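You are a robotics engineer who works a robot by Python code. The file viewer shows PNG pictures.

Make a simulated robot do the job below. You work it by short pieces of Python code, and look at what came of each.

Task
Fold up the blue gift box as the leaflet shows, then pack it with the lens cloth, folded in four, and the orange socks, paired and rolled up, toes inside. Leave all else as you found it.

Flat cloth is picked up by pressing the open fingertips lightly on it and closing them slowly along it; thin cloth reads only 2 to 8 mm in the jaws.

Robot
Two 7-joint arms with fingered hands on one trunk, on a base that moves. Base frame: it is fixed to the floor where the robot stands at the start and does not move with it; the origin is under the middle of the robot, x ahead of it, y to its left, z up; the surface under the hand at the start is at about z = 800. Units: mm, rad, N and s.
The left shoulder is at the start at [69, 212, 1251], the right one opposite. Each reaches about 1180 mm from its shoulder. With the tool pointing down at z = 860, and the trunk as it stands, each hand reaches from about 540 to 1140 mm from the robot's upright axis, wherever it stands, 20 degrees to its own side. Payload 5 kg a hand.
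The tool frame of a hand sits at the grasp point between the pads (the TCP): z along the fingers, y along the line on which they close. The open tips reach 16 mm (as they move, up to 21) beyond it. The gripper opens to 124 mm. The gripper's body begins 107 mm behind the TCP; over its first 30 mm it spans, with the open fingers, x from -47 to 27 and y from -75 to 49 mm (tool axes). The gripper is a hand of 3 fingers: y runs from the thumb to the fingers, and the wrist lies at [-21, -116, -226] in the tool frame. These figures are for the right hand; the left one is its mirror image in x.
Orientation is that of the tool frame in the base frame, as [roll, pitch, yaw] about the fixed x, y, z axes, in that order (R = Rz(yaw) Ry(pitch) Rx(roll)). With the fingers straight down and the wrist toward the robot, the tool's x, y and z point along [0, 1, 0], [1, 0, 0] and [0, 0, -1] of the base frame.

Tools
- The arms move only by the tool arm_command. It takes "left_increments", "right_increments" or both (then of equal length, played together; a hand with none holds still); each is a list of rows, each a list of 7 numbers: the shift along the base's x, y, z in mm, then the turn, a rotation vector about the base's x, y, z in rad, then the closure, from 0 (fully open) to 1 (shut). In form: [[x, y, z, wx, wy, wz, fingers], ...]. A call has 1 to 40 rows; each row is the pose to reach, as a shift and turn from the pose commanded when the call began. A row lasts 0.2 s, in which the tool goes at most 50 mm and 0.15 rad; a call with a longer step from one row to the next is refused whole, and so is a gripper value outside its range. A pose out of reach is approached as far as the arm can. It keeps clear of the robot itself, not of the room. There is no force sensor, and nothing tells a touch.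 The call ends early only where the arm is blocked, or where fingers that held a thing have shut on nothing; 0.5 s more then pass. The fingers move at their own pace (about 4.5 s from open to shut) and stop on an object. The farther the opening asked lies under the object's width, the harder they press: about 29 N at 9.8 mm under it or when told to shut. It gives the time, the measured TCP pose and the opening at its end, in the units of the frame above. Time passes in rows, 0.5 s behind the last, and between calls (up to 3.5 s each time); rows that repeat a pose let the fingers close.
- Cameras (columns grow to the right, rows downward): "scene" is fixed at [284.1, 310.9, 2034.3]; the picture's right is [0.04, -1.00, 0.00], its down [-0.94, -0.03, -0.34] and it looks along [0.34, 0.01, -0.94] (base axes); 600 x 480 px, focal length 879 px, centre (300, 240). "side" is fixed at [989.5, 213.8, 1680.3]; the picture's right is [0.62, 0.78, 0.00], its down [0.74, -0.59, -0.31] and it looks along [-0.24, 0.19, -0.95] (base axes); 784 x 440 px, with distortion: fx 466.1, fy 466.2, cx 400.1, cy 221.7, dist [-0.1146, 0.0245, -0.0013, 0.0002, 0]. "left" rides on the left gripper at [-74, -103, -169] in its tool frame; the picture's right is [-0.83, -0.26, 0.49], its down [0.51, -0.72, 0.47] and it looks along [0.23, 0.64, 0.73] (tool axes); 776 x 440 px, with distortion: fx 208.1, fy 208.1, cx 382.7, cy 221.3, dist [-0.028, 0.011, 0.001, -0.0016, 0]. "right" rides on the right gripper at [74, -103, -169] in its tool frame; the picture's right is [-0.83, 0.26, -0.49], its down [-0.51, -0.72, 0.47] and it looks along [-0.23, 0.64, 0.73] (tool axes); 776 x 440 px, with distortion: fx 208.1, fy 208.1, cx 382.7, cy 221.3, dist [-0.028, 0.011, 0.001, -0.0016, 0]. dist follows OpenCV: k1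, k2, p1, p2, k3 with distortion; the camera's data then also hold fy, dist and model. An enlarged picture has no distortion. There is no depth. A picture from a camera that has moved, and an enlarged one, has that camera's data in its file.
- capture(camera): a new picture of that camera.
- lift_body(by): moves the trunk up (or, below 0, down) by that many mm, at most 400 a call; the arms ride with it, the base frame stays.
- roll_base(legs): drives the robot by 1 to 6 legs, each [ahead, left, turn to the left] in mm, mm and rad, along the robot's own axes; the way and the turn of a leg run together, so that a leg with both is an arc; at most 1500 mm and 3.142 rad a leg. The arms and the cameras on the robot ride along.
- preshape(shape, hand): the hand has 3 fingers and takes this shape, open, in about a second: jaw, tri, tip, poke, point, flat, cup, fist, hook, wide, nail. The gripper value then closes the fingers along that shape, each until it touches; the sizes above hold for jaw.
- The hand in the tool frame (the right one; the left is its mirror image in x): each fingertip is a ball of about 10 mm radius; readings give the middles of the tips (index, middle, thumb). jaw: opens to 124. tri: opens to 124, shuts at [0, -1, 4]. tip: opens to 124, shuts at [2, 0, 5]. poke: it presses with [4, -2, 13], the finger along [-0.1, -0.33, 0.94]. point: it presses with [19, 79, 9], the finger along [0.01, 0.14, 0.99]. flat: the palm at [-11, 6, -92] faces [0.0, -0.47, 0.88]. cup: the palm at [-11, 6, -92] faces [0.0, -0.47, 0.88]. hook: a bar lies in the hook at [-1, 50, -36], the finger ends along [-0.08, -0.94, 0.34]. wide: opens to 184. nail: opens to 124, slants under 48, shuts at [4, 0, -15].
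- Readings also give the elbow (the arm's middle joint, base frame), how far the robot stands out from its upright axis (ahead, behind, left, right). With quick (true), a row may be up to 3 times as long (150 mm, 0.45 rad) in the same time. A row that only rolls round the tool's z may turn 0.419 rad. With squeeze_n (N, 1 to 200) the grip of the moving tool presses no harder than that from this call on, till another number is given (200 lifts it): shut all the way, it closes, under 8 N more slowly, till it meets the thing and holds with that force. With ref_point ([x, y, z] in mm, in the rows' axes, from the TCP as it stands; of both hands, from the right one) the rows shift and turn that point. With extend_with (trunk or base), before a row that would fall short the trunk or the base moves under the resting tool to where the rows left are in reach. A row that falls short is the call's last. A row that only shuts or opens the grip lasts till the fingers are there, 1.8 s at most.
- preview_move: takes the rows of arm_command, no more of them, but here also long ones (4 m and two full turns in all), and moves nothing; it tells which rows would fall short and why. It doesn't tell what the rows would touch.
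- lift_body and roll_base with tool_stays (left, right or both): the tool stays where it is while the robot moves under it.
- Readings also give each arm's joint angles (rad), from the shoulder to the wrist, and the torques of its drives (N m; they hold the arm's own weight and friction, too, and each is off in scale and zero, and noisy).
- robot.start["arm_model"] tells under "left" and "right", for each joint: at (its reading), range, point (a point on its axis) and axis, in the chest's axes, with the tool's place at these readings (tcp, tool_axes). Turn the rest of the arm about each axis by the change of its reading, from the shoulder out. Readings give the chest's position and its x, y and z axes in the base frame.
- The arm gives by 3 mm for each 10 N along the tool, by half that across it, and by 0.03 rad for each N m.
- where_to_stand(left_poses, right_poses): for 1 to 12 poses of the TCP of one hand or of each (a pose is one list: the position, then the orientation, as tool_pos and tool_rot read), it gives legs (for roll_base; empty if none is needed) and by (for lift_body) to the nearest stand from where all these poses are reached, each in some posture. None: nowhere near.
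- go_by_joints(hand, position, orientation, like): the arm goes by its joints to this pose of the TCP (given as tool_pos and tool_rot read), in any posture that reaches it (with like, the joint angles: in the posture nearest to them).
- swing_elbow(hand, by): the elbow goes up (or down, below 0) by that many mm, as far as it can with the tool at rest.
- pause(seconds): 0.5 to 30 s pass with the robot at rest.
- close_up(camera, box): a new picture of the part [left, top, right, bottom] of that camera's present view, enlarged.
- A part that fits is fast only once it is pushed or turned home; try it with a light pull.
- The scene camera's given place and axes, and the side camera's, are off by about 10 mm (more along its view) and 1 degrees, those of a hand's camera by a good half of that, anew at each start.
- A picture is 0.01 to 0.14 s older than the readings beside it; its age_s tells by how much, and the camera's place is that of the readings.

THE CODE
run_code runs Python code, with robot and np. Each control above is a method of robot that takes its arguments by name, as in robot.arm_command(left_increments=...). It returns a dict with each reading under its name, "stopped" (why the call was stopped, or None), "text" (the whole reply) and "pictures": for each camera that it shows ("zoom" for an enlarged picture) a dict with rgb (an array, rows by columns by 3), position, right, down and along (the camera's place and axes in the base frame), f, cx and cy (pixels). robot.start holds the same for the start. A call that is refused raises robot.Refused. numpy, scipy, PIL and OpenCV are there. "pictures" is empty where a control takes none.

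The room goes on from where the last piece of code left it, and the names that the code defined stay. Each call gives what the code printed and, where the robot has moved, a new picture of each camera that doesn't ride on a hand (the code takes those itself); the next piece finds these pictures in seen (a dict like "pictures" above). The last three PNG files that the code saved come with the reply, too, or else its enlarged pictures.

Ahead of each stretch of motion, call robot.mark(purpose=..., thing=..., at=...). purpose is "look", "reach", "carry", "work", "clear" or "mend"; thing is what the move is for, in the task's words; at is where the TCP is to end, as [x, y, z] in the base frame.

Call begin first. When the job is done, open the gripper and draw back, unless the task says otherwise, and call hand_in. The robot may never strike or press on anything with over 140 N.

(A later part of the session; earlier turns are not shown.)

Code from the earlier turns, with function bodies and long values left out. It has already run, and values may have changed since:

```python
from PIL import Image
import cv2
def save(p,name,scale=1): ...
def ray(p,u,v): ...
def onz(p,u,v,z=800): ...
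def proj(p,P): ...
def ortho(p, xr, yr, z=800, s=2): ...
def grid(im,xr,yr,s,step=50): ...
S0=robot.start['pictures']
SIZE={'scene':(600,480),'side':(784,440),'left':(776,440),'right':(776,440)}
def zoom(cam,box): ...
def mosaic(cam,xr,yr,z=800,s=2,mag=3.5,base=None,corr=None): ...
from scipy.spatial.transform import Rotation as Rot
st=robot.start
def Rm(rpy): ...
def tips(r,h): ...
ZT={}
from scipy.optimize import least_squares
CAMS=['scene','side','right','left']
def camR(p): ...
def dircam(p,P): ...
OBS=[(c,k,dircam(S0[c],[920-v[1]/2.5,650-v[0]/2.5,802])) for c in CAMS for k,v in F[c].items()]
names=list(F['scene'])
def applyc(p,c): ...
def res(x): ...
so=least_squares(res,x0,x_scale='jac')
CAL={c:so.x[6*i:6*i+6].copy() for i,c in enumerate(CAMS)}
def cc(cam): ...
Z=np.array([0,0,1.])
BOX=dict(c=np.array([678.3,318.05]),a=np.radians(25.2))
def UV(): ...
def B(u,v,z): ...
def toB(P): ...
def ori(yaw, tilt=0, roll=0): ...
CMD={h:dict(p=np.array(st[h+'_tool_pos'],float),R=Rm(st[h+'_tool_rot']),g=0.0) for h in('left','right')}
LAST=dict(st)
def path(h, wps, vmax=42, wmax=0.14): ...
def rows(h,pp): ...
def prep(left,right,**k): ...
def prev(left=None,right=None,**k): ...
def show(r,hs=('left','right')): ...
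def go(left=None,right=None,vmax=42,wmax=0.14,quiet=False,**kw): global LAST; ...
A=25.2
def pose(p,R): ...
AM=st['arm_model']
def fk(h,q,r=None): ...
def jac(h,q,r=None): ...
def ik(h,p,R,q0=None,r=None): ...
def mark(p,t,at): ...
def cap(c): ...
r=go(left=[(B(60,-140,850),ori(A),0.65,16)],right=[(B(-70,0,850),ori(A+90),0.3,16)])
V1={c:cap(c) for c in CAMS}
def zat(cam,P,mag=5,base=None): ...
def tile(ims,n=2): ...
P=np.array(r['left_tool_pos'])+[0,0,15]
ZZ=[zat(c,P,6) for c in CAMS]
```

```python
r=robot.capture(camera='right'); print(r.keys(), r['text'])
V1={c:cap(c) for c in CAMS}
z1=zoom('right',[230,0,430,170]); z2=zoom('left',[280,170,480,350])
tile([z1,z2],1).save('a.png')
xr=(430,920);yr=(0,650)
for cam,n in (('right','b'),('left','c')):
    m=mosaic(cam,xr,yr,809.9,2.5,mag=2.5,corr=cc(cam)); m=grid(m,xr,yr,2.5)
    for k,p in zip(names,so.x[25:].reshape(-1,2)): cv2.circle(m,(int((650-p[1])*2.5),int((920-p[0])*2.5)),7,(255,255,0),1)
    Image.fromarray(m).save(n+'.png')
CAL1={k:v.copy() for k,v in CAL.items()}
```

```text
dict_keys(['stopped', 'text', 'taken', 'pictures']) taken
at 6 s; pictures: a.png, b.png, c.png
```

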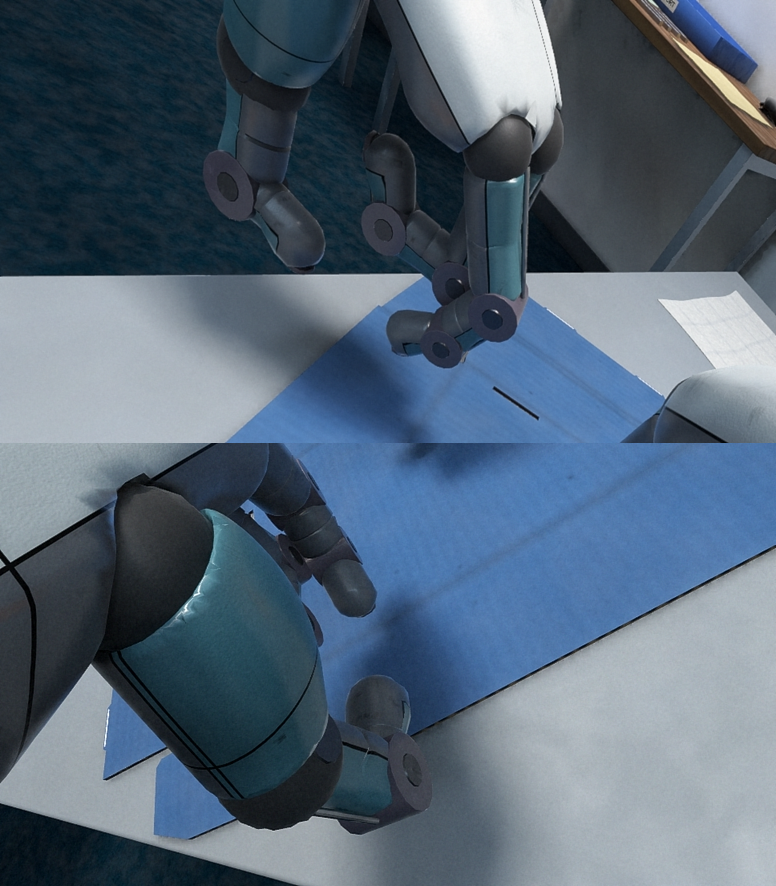

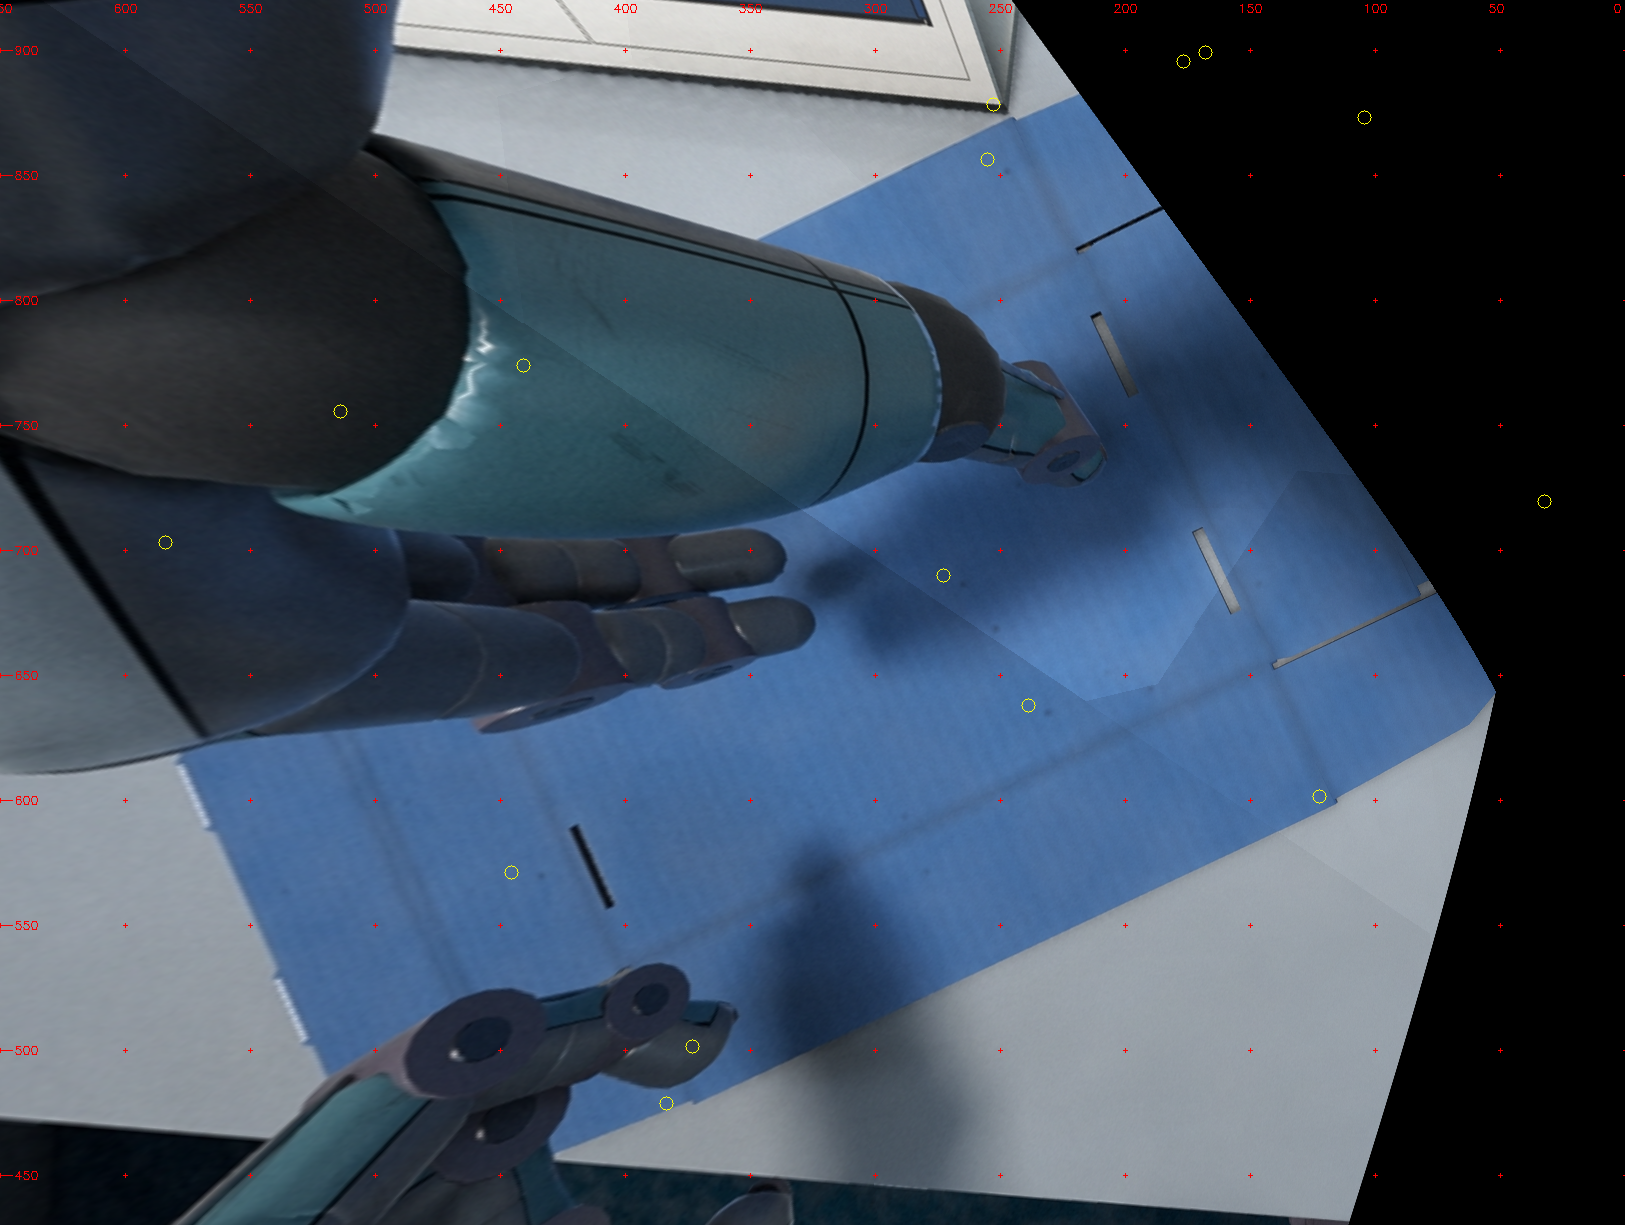

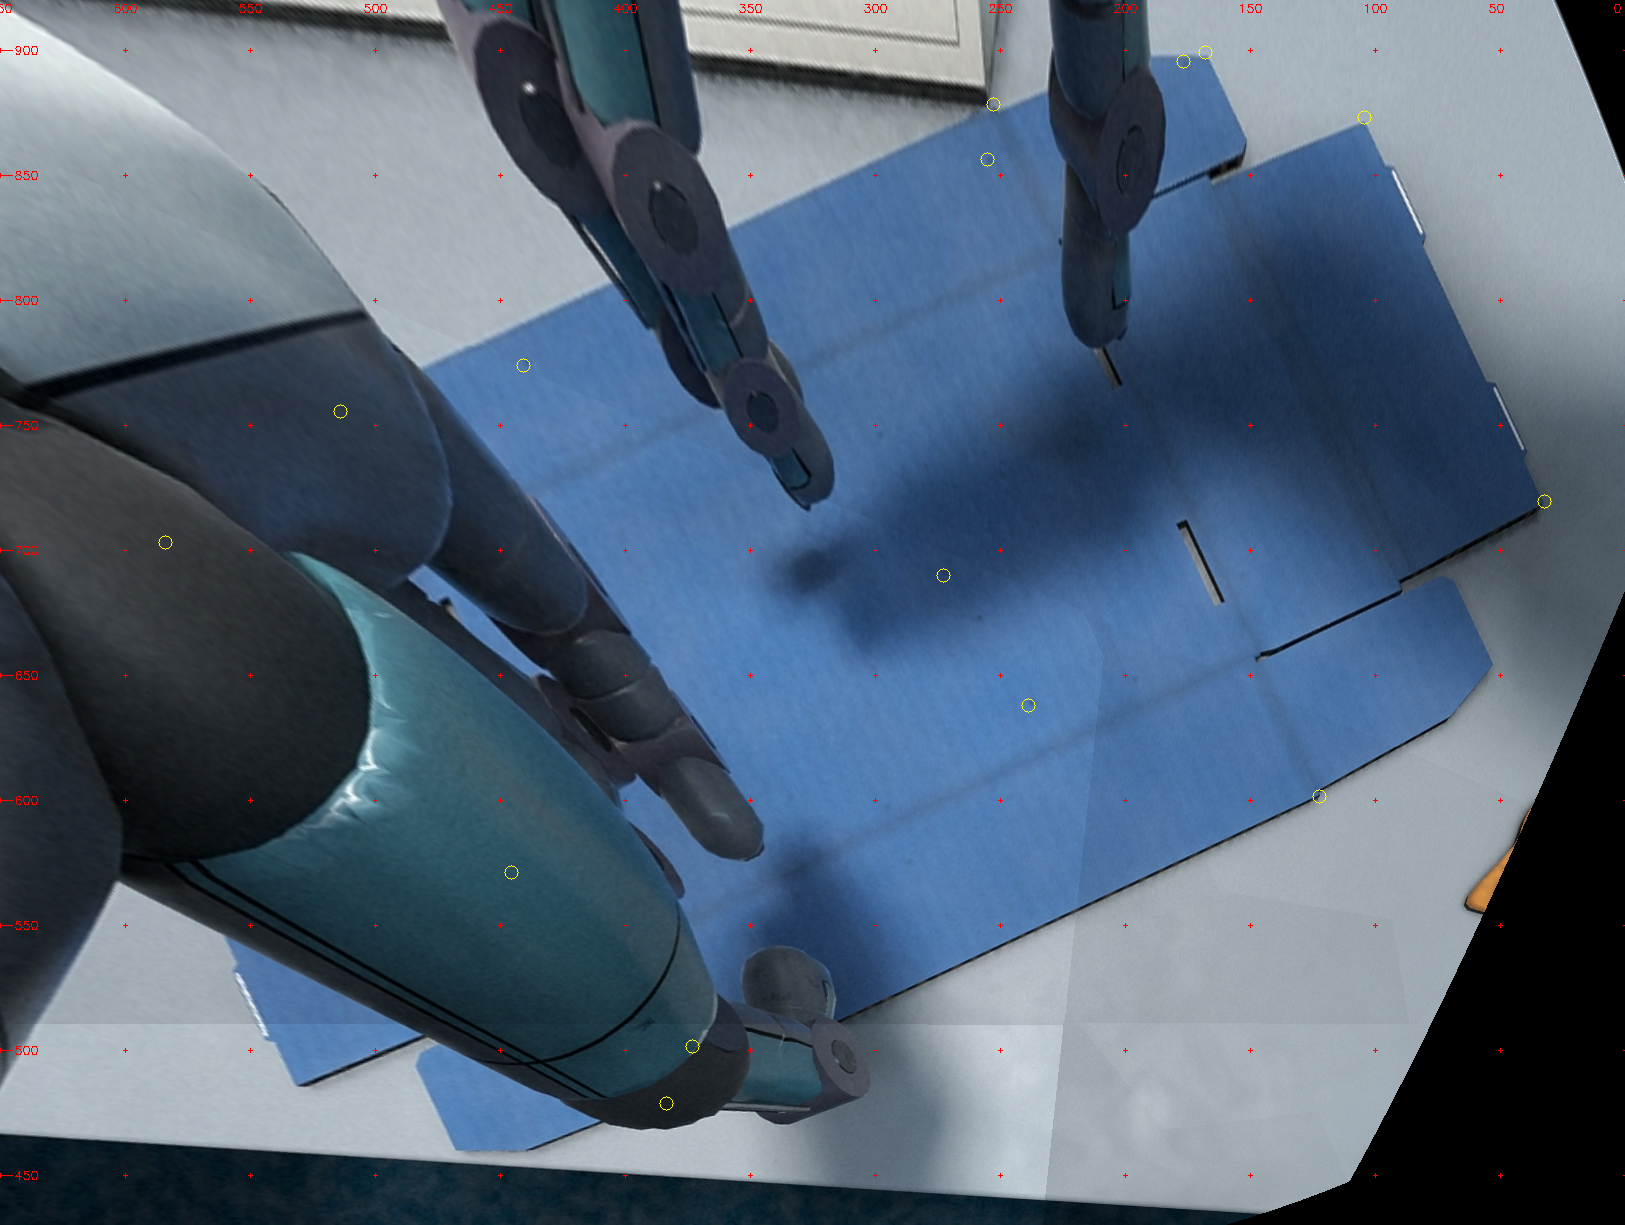

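```python
F1={'right':dict(p1=(1015,117),p3=(693,1104),p4=(1337,802),B=(1008,172),C=(963,584),D=(1049,712),E=(541,876)),
'left':dict(p4=(1318,791),p5=(1366,122),p6=(1542,511),p7=(1210,58))}
VIEWS=[(c,S0[c],[(k,d) for cc_,k,d in OBS if cc_==c]) for c in CAMS]
for c in F1: VIEWS.append((c,V1[c],[(k,dircam(applyc(V1[c],CAL1[c]),[920-v[1]/2.5,650-v[0]/2.5,809.9])) for k,v in F1[c].items()]))
def pixdir(p,u,v): o,d=ray(p,u,v); return d@camR(p)
DOTS=[('scene',2,pixdir(ZT['scene','right','dot'],224,262)),('scene',3,pixdir(ZT['scene','left','dot'],257,246))]
def bundle(zprior=(802,8)):
    nv=len(VIEWS); n0=25+2*len(names)
    def cams(x):
        out=[]
        for i,(c,p,ob) in enumerate(VIEWS):
            q=applyc(p,x[6*CAMS.index(c):][:6]); e=x[n0+6*i:][:6]
            q['position']=q['position']+e[:3]; Rr=Rot.from_rotvec(e[3:]).as_matrix()
            for k in('right','down','along'): q[k]=Rr@q[k]
            out.append(q)
        return out
    def res(x):
        z=x[24]; P={n:np.r_[x[25+2*i:27+2*i],z] for i,n in enumerate(names)}; out=[]; Q=cams(x)
        for i,(c,p,ob) in enumerate(VIEWS):
            for k,d in ob: out+=list((dircam(Q[i],P[k])-d)*np.linalg.norm(P[k]-Q[i]['position'])/0.5)
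            s=(.05,.05,.05,1e-4,1e-4,1e-4) if c in('scene','side') else (2,2,2,.004,.004,.004)
            out+=list(x[n0+6*i:][:6]/np.array(s))
        for c,i,d in DOTS:
            q=Q[CAMS.index(c)]; P_=VIEWS[i][1]['position']+x[n0+6*i:][:3]; out+=list((dircam(q,P_)-d)*np.linalg.norm(P_-q['position'])/2.5)
        for i,c in enumerate(CAMS):
            s=(6,6,10,.012,.012,.012) if c in('scene','side') else (3.5,3.5,5,.008,.008,.008)
            out+=list(x[6*i:][:6]/np.array(s))
        out.append((z-zprior[0])/zprior[1]); return np.array(out)
    s=least_squares(res,np.r_[so.x,np.zeros(6*nv)],x_scale='jac')
    print(s.x[:24].reshape(4,6),s.x[24],s.cost,'\n',s.x[n0:].reshape(-1,6)[2:]); P=dict(zip(names,s.x[25:n0].reshape(-1,2)))
    c=(P['p1']+P['p2']+P['p3']+P['p4'])/4; v=P['p1']-P['p4']+P['p2']-P['p3']
    print('centre',c,'angle',np.degrees(np.arctan2(v[1],v[0])),'width',np.linalg.norm(v)/2,'len',np.linalg.norm(P['p1']-P['p2']),'sd',np.sqrt(np.diag(np.linalg.inv(s.jac.T@s.jac)))[24:27])
    return s,c,np.arctan2(v[1],v[0])
s2,c2,a2=bundle()
```

```text
[[-1.664  1.471 -3.655  0.009  0.012 -0.001]
 [-0.175 -0.389 -9.952  0.002 -0.003 -0.   ]
 [ 4.524  3.984  3.377  0.001 -0.013 -0.001]
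 [ 2.657  4.528 -2.592  0.011  0.007 -0.008]] 805.726706297002 31.47649288372913 
 [[ 0.257 -0.182 -0.352  0.002  0.003  0.001]
 [ 1.84  -0.787 -0.709  0.001 -0.002 -0.003]
 [-0.61   1.116  0.217  0.001  0.001  0.001]
 [-1.328 -0.258  0.138 -0.004 -0.001  0.002]]
centre [678.604 315.579] angle 25.232112787169754 width 309.0710951254152 len 291.6278066180261 sd [3.334 2.278 1.881]
at 6 s; pictures: none, as the robot has not moved
```

```python
def setcal(s,c,a):
    for i,k in enumerate(CAMS): CAL[k]=s.x[6*i:6*i+6].copy()
    BOX['c']=c; BOX['a']=a
setcal(s2,c2,a2)
def force(h,r,r0):
    # change of the force on the tool (N, base axes) from the change of drive torques
    J=jac(h,r[h+'_joint angles'],r); J[:3]/=1000
    dt=np.array(r[h+'_joint torques'])-np.array(r0[h+'_joint torques'])
    w=1/np.array([1,1,1,.6,.15,.15,.1])
    return np.linalg.lstsq((J[:3].T)*w[:,None],-dt*w,rcond=None)[0]
mark('reach','blue gift box',B(-70,0,818))
r0=go(right=[(B(-70,0,828),None,None,2)]); show(r0,['left'])
for z in (824,821,818,815):
    r=go(right=[(B(-70,0,z),None,None)]); f=force('right',r,r0); print('F',f)
    if r['right_tool_pos'][2]-z>1.2 or f[2]>6: break
```

```text
t 6.6
right [708.6, 252.2, 828.4] err [ 0.2 -0.1  0.4] [ 0.001  0.002 -0.003] w 86.7 tips [[8.0, 53.0, 5.6], [-14.6, 53.5, 4.7], [-0.2, -53.1, 4.1]] 
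   q [1.644, 0.051, -1.372, 1.1, 1.721, -1.218, -1.103] tau [45.14, -6.94, 15.15, 6.76, 1.31, 0.36, 0.01]
left [525.9, 312.8, 850.0] err [-0.2  0.1  0. ] [ 0.003 -0.002 -0.004] w 43.5 tips [[-3.0, 31.3, -14.8], [13.3, -5.4, -56.9], [-3.4, -32.4, -17.4]] 
   q [0.401, 0.623, -0.096, 2.426, 0.183, -1.752, 0.841] tau [13.29, 15.43, 6.78, 10.97, -1.93, 1.09, 0.0]
t 7.1
right [708.5, 252.6, 823.9] err [ 0.1  0.3 -0.1] [ 0.     0.003 -0.003] w 86.7 tips [[8.0, 53.0, 5.6], [-14.6, 53.5, 4.7], [-0.2, -53.1, 4.1]] 
   q [1.641, 0.049, -1.372, 1.094, 1.717, -1.215, -1.107] tau [46.4, -6.6, 15.06, 7.33, 1.27, 0.42, 0.09]
F [-0.319  0.311 -1.186]
t 7.6
right [708.5, 252.7, 821.2] err [0.1 0.4 0.2] [ 0.     0.003 -0.003] w 86.7 tips [[8.0, 53.0, 5.6], [-14.6, 53.5, 4.7], [-0.2, -53.1, 4.1]] 
   q [1.637, 0.047, -1.372, 1.091, 1.716, -1.215, -1.11] tau [45.82, -6.7, 15.18, 6.61, 1.31, 0.37, 0.11]
F [-0.154  0.355 -0.737]
t 8.1
right [708.2, 252.6, 817.9] err [-0.2  0.3 -0.1] [ 0.     0.003 -0.003] w 86.7 tips [[8.0, 53.0, 5.6], [-14.6, 53.5, 4.7], [-0.2, -53.1, 4.1]] 
   q [1.634, 0.047, -1.372, 1.087, 1.714, -1.213, -1.114] tau [46.01, -6.57, 14.84, 6.69, 1.24, 0.35, 0.12]
F [-0.236  0.525 -0.661]
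t 8.6
right [708.2, 251.9, 815.9] err [-0.2 -0.4  0.9] [ 0.001  0.002 -0.003] w 86.7 tips [[8.0, 53.0, 5.6], [-14.6, 53.5, 4.7], [-0.8, -53.7, 4.3]] 
   q [1.63, 0.047, -1.372, 1.086, 1.712, -1.211, -1.115] tau [44.65, -6.62, 13.49, 6.83, 1.09, 0.13, 0.09]
F [0.453 0.634 1.388]
at 9 s; pictures: scene, side
```

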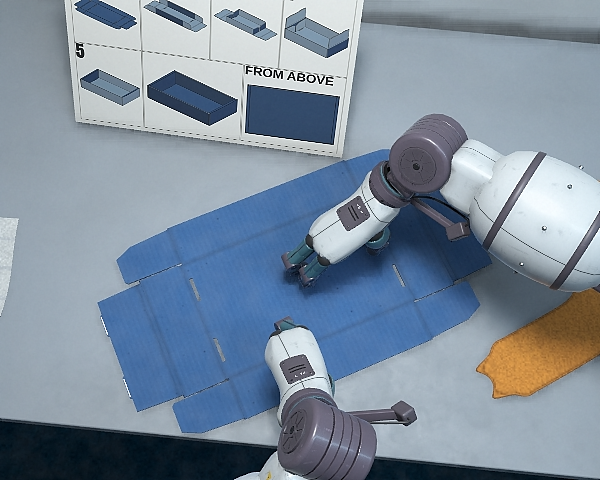

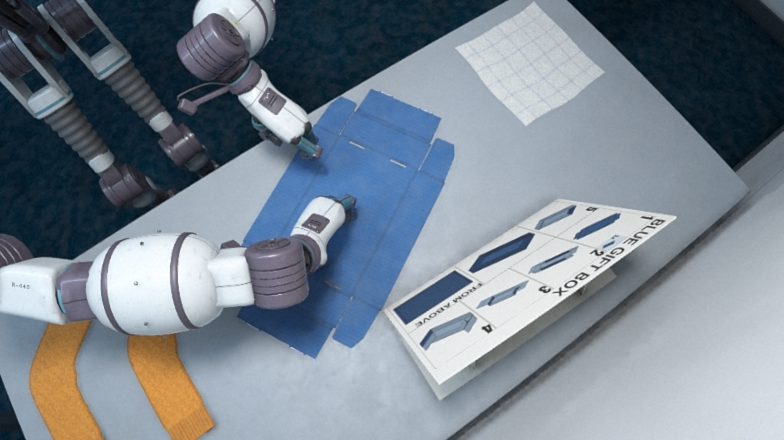

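```python
s2,c2,a2=bundle((801.5,1.0)); setcal(s2,c2,a2)
mark('reach','blue gift box',B(60,-140,812))
pR=CMD['right']['p'].copy(); pR[2]=811.5
r=go(right=[(pR,None,None,2)],left=[(B(60,-140,818),None,None,2)]); print(force('right',r,r0)); rL0=r
T=tips(r,'left'); print(toB(T))
b=cap('right'); ims=[]
for t in (T[2],T[0]):
    z=zat('right',t,8,b); im=np.ascontiguousarray(z['rgb']).copy(); q=proj(cc('right')(z),t)[0]
    cv2.drawMarker(im,(int(q[0]),int(q[1])),(255,0,0)); ims.append(im)
tile(ims+[zat('right',T[[0,2]].mean(0),4,b),zat('left',T[[0,2]].mean(0),4)]).save('a.png')
```

```text
[[ -1.799   1.211  -5.049   0.008   0.012  -0.001]
 [  0.655   0.45  -10.071   0.002  -0.003  -0.   ]
 [  3.608   5.307   5.352   0.001  -0.013  -0.001]
 [  3.353   5.952  -1.002   0.011   0.008  -0.008]] 801.8473757564606 32.21526647429706 
 [[ 0.219 -0.097 -0.552  0.002  0.003  0.001]
 [ 1.503 -0.43  -0.907  0.001 -0.002 -0.003]
 [-0.34   0.789 -0.248  0.001  0.001  0.001]
 [-1.358 -0.405 -0.195 -0.004 -0.001  0.002]]
centre [679.098 316.105] angle 25.2384347861886 width 310.28330858786376 len 292.7887158313513 sd [0.965 2.024 1.871]
t 9.4
left [526.6, 310.5, 818.2] err [-0.3 -0.2  0.2] [ 0.003 -0.002 -0.006] w 43.5 tips [[-3.0, 31.3, -14.8], [13.3, -5.4, -56.9], [-3.4, -32.4, -17.4]] 
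   q [0.36, 0.611, -0.119, 2.386, 0.14, -1.679, 0.848] tau [12.46, 15.77, 6.73, 11.88, -1.94, 1.09, 0.11]
right [708.4, 252.0, 815.6] err [-0.  -0.3  4.1] [-0.001 -0.001 -0.003] w 86.4 tips [[8.0, 53.0, 5.6], [-14.4, 53.0, 3.6], [-0.8, -53.7, 4.3]] 
   q [1.639, 0.047, -1.388, 1.084, 1.724, -1.203, -1.119] tau [40.39, -5.14, 11.14, 5.77, 0.48, 0.34, 0.05]
[-0.227 -0.7    7.72 ]
[[  56.727 -109.104  833.106]
 [  73.174 -145.852  875.107]
 [  56.723 -172.814  835.477]]
at 9 s; pictures: scene, side, a.png
```

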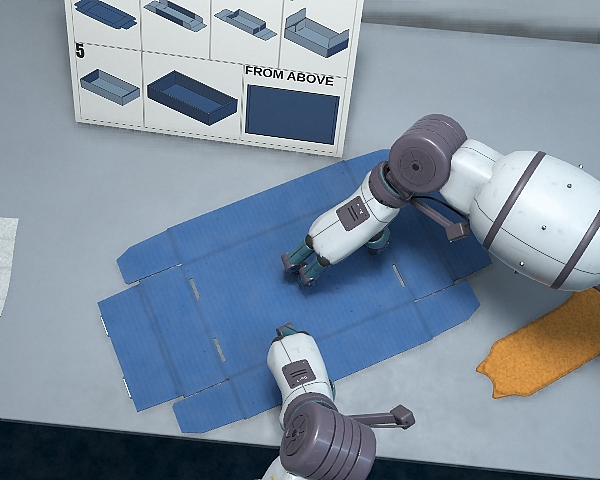

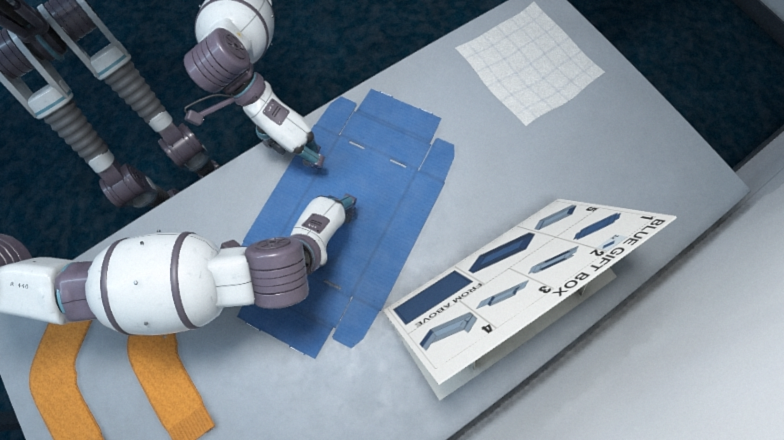

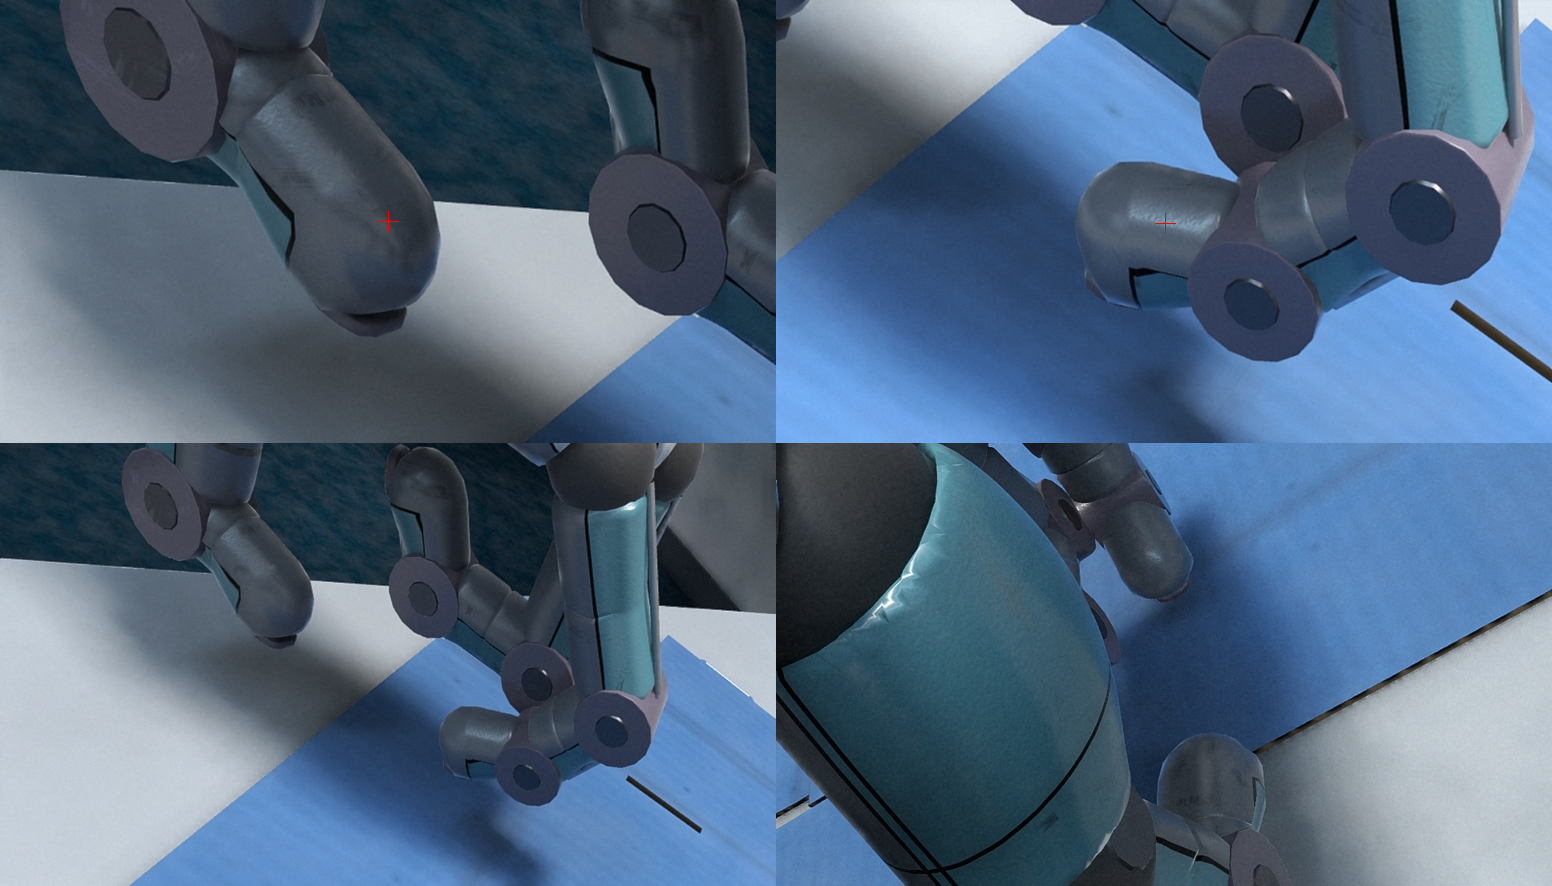

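```python
def plane(p,O,e1,e2,r1,r2,s=6,step=10):
    # picture right = e1, up = e2
    a=np.arange(r1[0],r1[1],1/s); b=np.arange(r2[1],r2[0],-1/s); Bb,Aa=np.meshgrid(b,a,indexing='ij')
    uv=proj(p,np.array(O)+Aa.reshape(-1,1)*e1+Bb.reshape(-1,1)*e2).astype(np.float32)
    im=cv2.remap(np.ascontiguousarray(p['rgb']),uv[:,0].reshape(Aa.shape),uv[:,1].reshape(Aa.shape),cv2.INTER_CUBIC)
    if step:
      for i in range(int(np.ceil(r1[0]/step)*step),int(r1[1])+1,step):
        c=int((i-r1[0])*s); cv2.putText(im,str(i),(c-14,12),0,0.4,(255,0,0),1)
        for j in range(int(np.ceil(r2[0]/step)*step),int(r2[1])+1,step):
            rr=int((r2[1]-j)*s); cv2.drawMarker(im,(c,rr),(255,0,0),cv2.MARKER_CROSS,5,1); cv2.putText(im,str(j),(0,rr+4),0,0.4,(255,0,0),1)
    return im
U,V=UV()
z=cc('right')(zat('right',T[[0,2]].mean(0),3.5,b))
Image.fromarray(plane(z,B(56.7,0,0),V,Z,(-220,-60),(795,895),8)).save('a.png')
print(toB(z['position']))
```

```text
[-172.246  -67.76   979.652]
at 9 s; pictures: a.png
```

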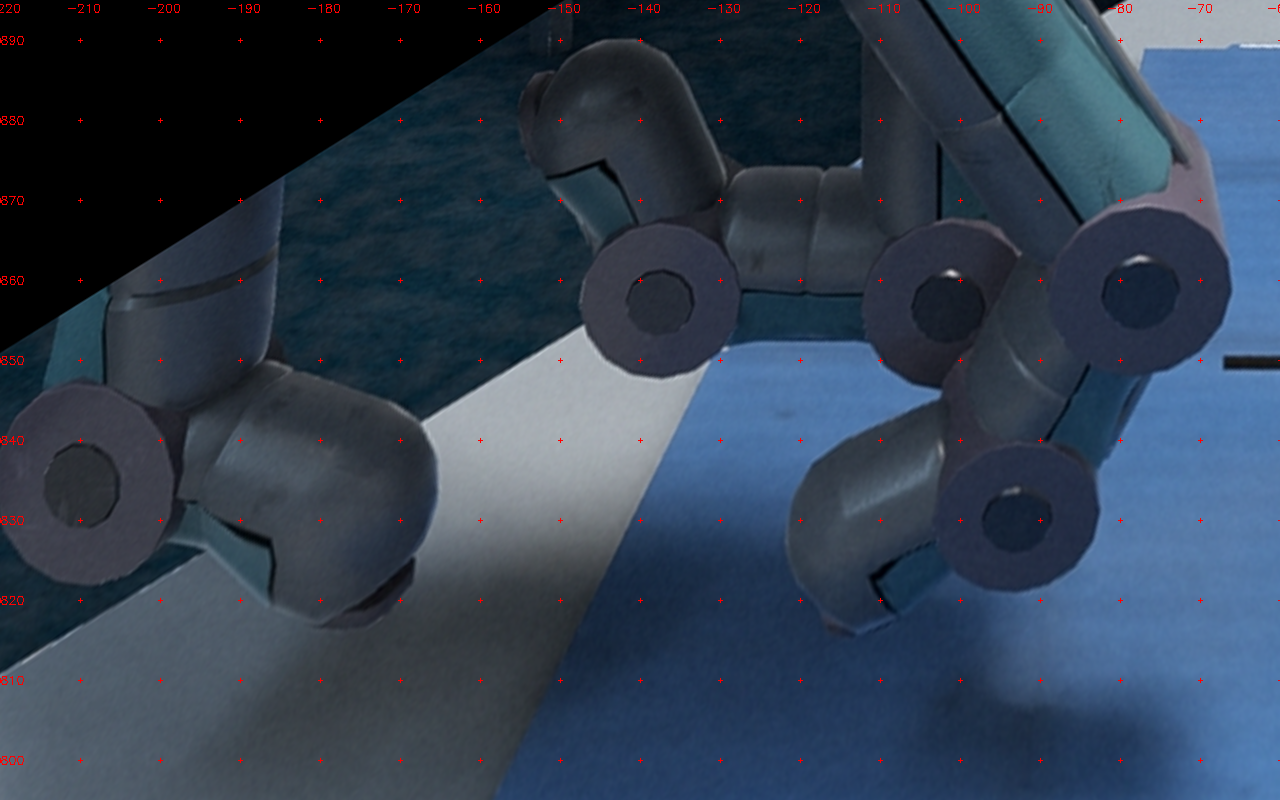

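```python
TH=np.array([-3.4,-32.4,-17.4]); IX=np.array([-3.0,31.3,-14.8])
def at(P,R,tip): return np.array(P)-R@tip
Rt=ori(A,8)
mark('reach','blue gift box',at(B(57,-170,810),Rt,TH))
rL0=go(left=[(at(B(57,-171,816),Rt,TH),Rt,None,3)]); print(toB(tips(rL0,'left')))
for z in (813,810,807.5,805):
    r=go(left=[(at(B(57,-171,z),Rt,TH),Rt,None)]); f=force('left',r,rL0); print('F',f,toB(tips(r,'left'))[2])
    if r['left_tool_pos'][2]-CMD['left']['p'][2]>0.9 or abs(r['left_fingertips'][2][2]-TH[2])>0.5: break
T=tips(r,'left'); b=cap('right'); z=cc('right')(zat('right',T[[0,2]].mean(0),3.5,b))
Image.fromarray(plane(z,B(56.7,0,0),V,Z,(-220,-60),(780,880),8)).save('a.png')
save(zat('left',T[2],4),'b.png')
```

```text
t 10.5
left [529.2, 312.5, 803.9] err [-0.7 -0.   0.6] [-0.002 -0.001  0.001] w 43.5 tips [[-3.0, 31.3, -14.8], [13.3, -5.4, -56.9], [-3.4, -32.4, -17.4]] 
   q [0.271, 0.606, -0.145, 2.395, -0.03, -1.525, 0.892] tau [10.0, 14.43, 6.78, 12.27, -2.07, 1.15, 0.22]
[[  57.712 -108.188  822.917]
 [  74.055 -150.4    859.468]
 [  57.254 -171.629  816.629]]
t 11.1
left [529.0, 312.2, 800.7] err [-0.9 -0.3  0.4] [-0.003  0.001  0.003] w 43.5 tips [[-3.0, 31.3, -14.8], [13.3, -5.4, -56.9], [-3.4, -32.4, -17.4]] 
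   q [0.267, 0.604, -0.147, 2.391, -0.033, -1.52, 0.894] tau [9.99, 14.24, 6.5, 12.76, -2.0, 1.09, 0.1]
F [ 1.138  0.267 -0.823] [  57.    -171.906  813.498]
t 11.6
left [529.5, 311.9, 798.1] err [-0.4 -0.6  0.8] [-0.003  0.001  0.001] w 43.5 tips [[-3.0, 31.3, -14.8], [13.3, -5.4, -56.9], [-3.4, -32.4, -17.4]] 
   q [0.265, 0.602, -0.15, 2.386, -0.037, -1.515, 0.894] tau [9.87, 13.82, 6.44, 13.14, -2.13, 1.11, 0.12]
F [ 1.374  0.146 -1.602] [  56.584 -171.588  810.898]
t 12.3
left [529.1, 311.8, 797.1] err [-0.8 -0.7  2.3] [-0.005  0.001  0.001] w 43.5 tips [[-3.0, 31.3, -14.8], [13.3, -5.4, -56.9], [-3.4, -32.4, -17.4]] 
   q [0.264, 0.6, -0.148, 2.384, -0.035, -1.511, 0.894] tau [9.01, 15.27, 5.76, 10.66, -1.88, 0.64, -0.03]
F [ 0.7   -0.945  2.93 ] [  56.69 -171.98  809.94]
at 12 s; pictures: scene, side, a.png, b.png
```

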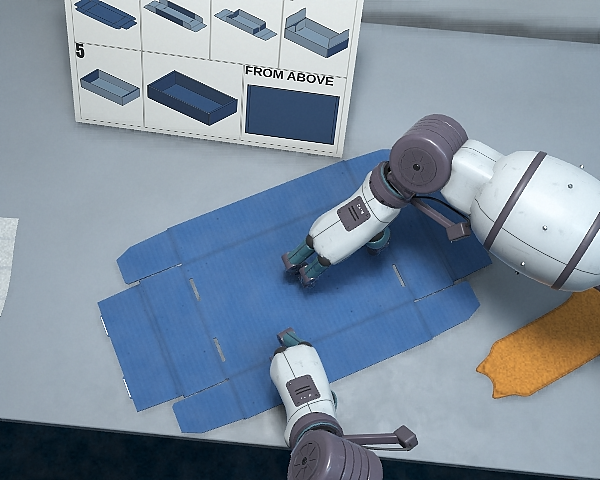

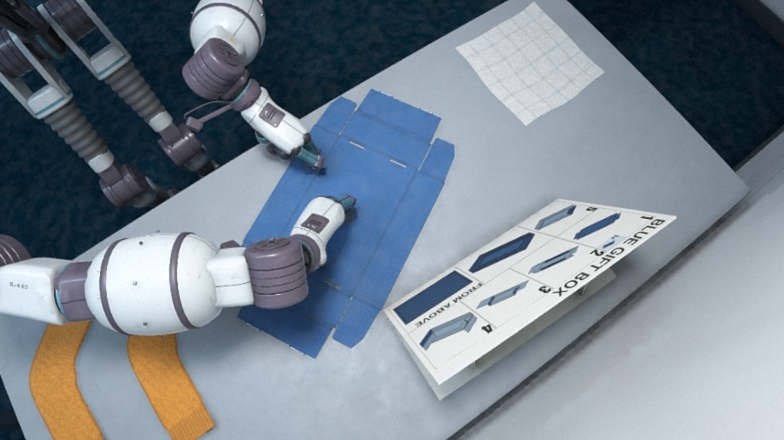

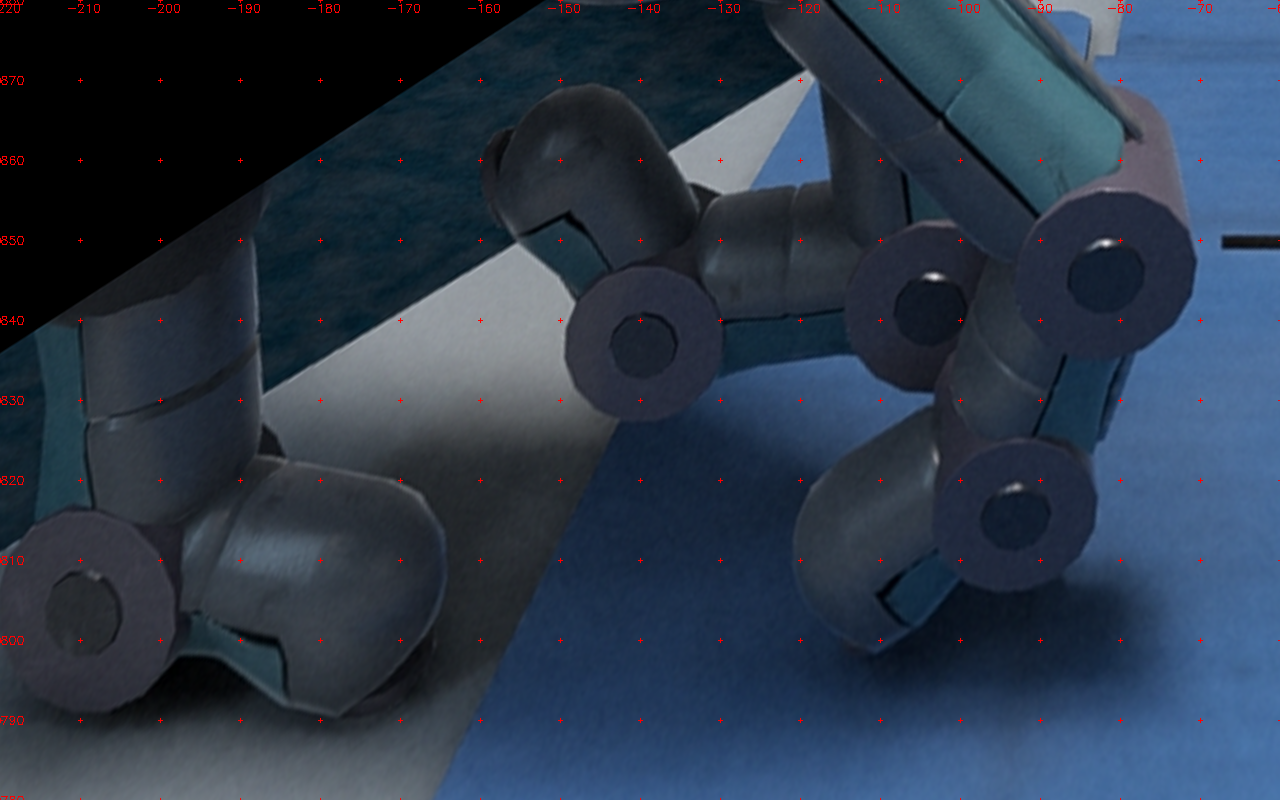

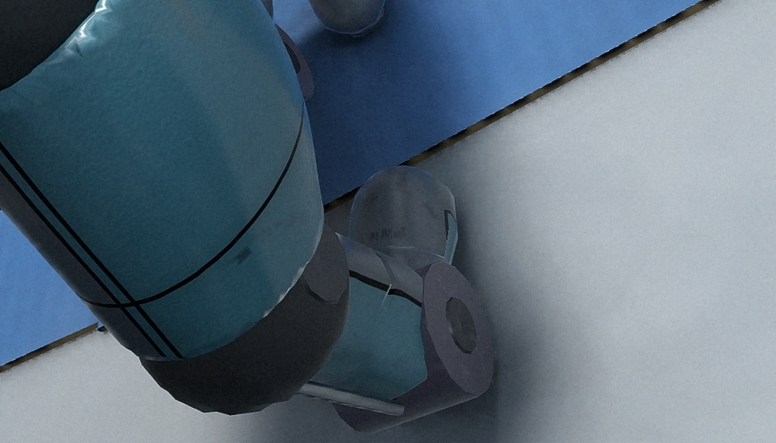

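```python
mark('work','blue gift box',at(B(57,-154,807.5),Rt,TH))
def sideview(u,vr,zr,P,mag=3.5,cam='right',s=8):
    z=cc(cam)(zat(cam,P,mag)); return plane(z,B(u,0,0),UV()[1],Z,vr,zr,s)
r1=r
r=go(left=[(at(B(57,-154,807.5),Rt,TH),Rt,None,5)]); print('F',force('left',r,rL0),toB(tips(r,'left'))[2]); show(r,['right'])
Image.fromarray(sideview(56.7,(-210,-80),(780,860),B(57,-140,815))).save('a.png')
save(zat('left',B(57,-154,810),4),'b.png')
```

```text
t 13.7
left [543.4, 318.2, 798.5] err [-1.9 -1.6  3.7] [-0.007  0.006  0.001] w 43.8 tips [[-3.0, 31.3, -14.8], [13.3, -5.4, -56.9], [-1.7, -34.8, -16.3]] 
   q [0.297, 0.602, -0.141, 2.354, -0.009, -1.511, 0.88] tau [10.85, 15.69, 6.35, 8.81, -2.11, 1.24, 0.08]
F [-4.628 -1.563  5.922] [  58.075 -158.476  810.136]
right [708.2, 251.9, 815.8] err [-0.2 -0.4  4.3] [ 0.003 -0.002 -0.001] w 86.4 tips [[8.0, 53.0, 5.6], [-16.9, 54.2, 5.2], [-0.6, -54.1, 3.0]] 
   q [1.637, 0.049, -1.388, 1.087, 1.724, -1.199, -1.122] tau [40.41, -5.78, 12.16, 6.37, 0.98, -0.15, 0.09]
at 14 s; pictures: scene, side, a.png, b.png
```

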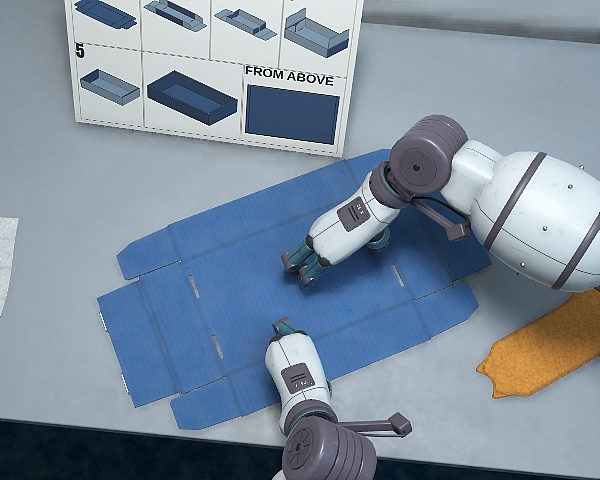

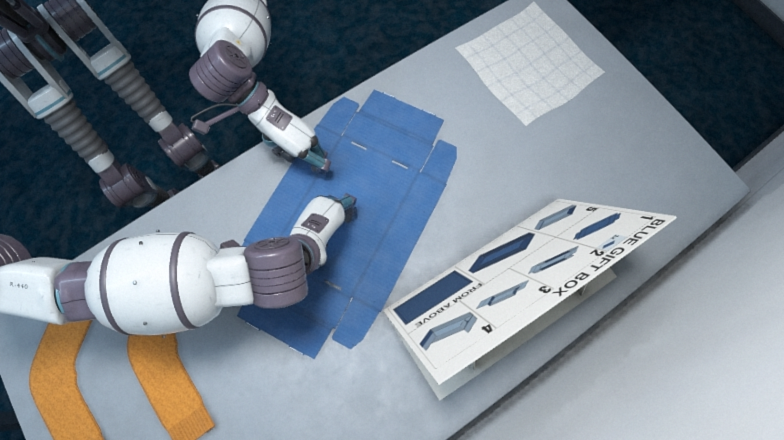

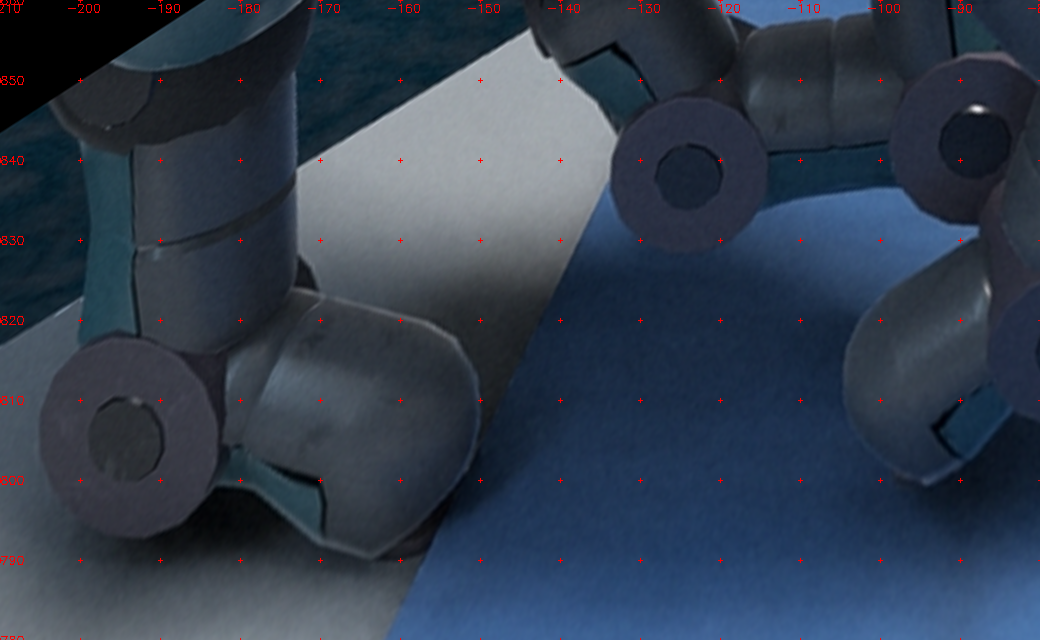

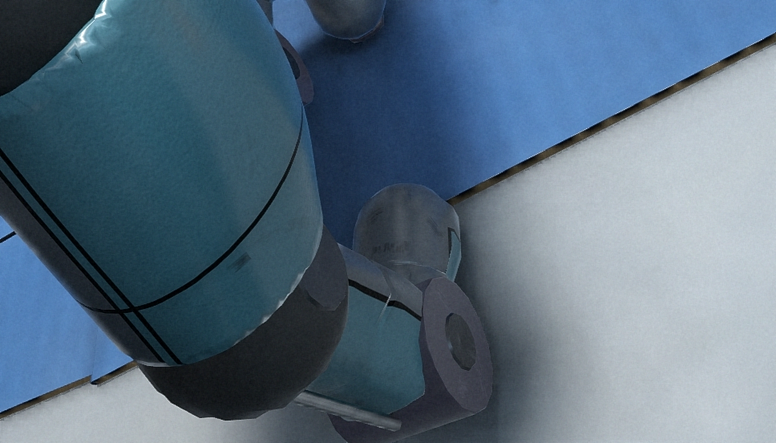

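```python
mark('work','blue gift box',at(B(57,-151,828),Rt,TH))
r=go(left=[(at(B(57,-154,814),Rt,TH),Rt,None,2),(at(B(57,-153,821),Rt,TH),Rt,None,2),(at(B(57,-151,828),Rt,TH),Rt,None,2)]); print('F',force('left',r,rL0),toB(tips(r,'left'))[2]); show(r,['right'])
Image.fromarray(sideview(56.7,(-210,-80),(780,860),B(57,-140,825))).save('a.png')
tile([cap('left'),zat('left',B(57,-154,825),4)],1).save('b.png')
```

```text
t 15.4
left [547.7, 320.5, 815.6] err [-0.3 -0.5  0.3] [-0.004 -0.001  0.003] w 42.9 tips [[-3.0, 31.3, -14.8], [13.3, -5.4, -56.9], [-2.5, -31.9, -17.3]] 
   q [0.321, 0.606, -0.131, 2.372, 0.007, -1.545, 0.867] tau [11.55, 14.29, 6.15, 11.73, -2.09, 1.19, 0.08]
F [-0.729 -0.237  0.65 ] [  57.46  -150.958  828.337]
right [709.0, 252.7, 815.9] err [0.6 0.4 4.4] [ 0.    -0.004 -0.003] w 85.8 tips [[8.0, 53.0, 5.6], [-15.0, 52.6, 4.8], [0.6, -54.4, 2.9]] 
   q [1.639, 0.047, -1.388, 1.086, 1.723, -1.199, -1.119] tau [40.85, -5.68, 10.96, 5.74, 0.66, -0.29, 0.0]
at 15 s; pictures: scene, side, a.png, b.png
```

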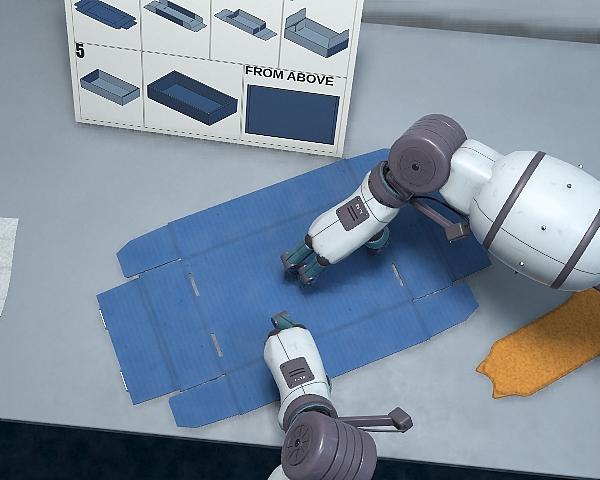

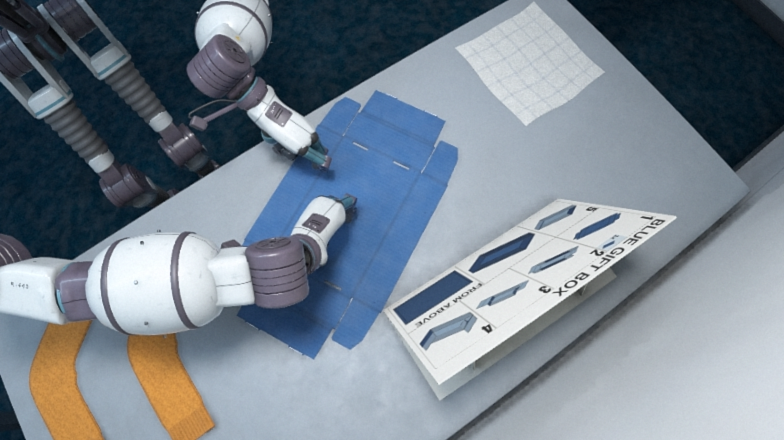

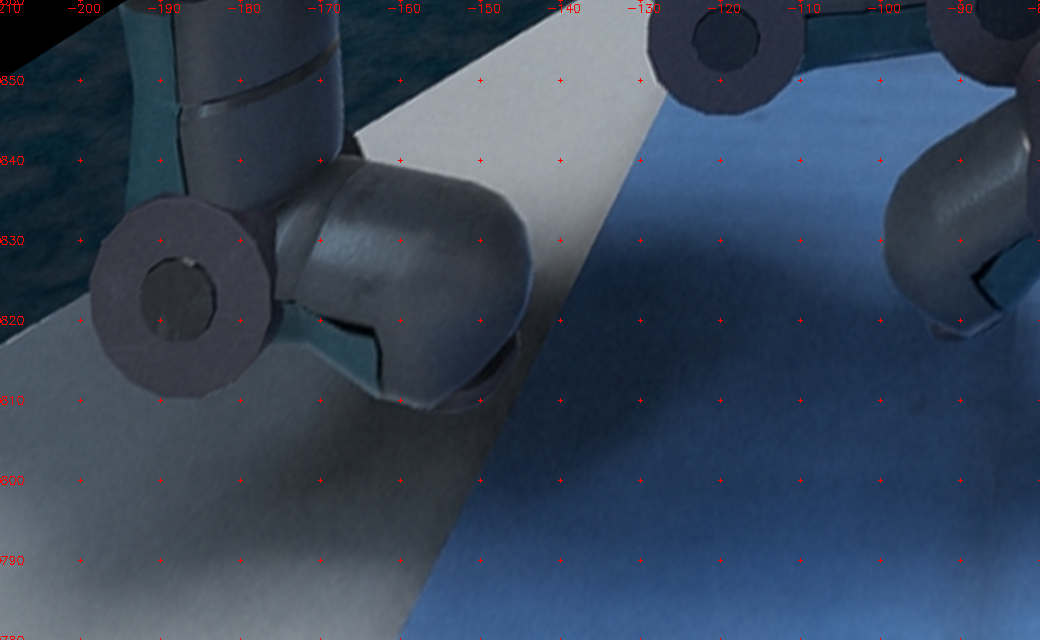

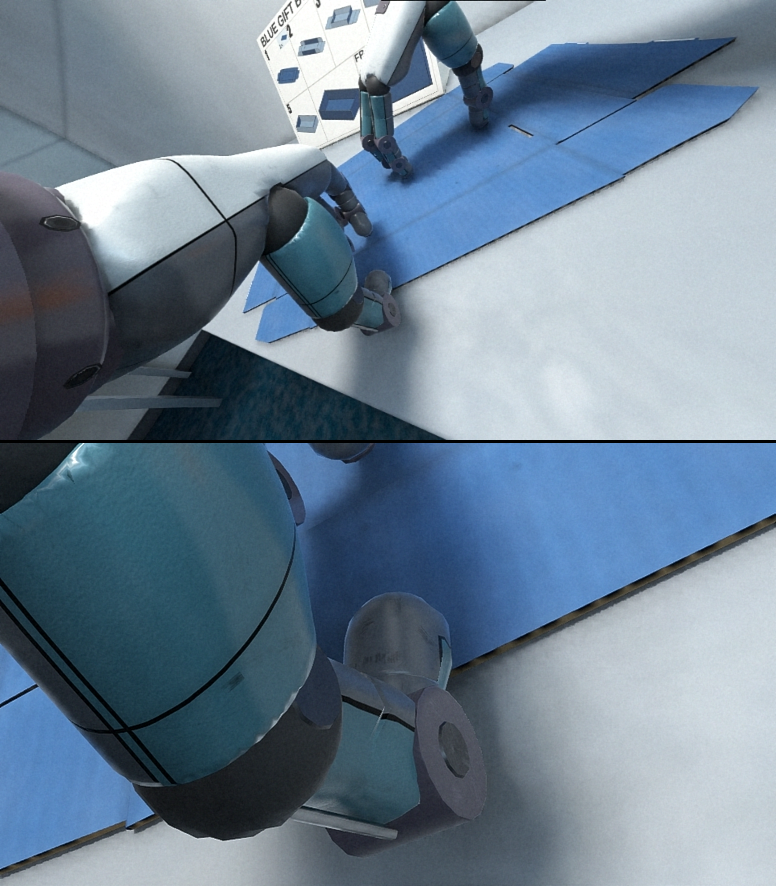

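```python
bl=cap('left')
tile([zat('left',B(-146,-150,802),8,bl),zat('left',B(0,-150,802),8,bl),zat('left',B(-200,-95,802),8,bl),zat('left',B(190,-120,802),8,bl)]).save('a.png')
tile([zat('right',B(57,-150,815),10),zat('side',B(57,-150,820),8),zat('left',B(-30,0,810),8),zat('left',B(-120,0,810),8)]).save('b.png')
```

```text
at 15 s; pictures: a.png, b.png
```

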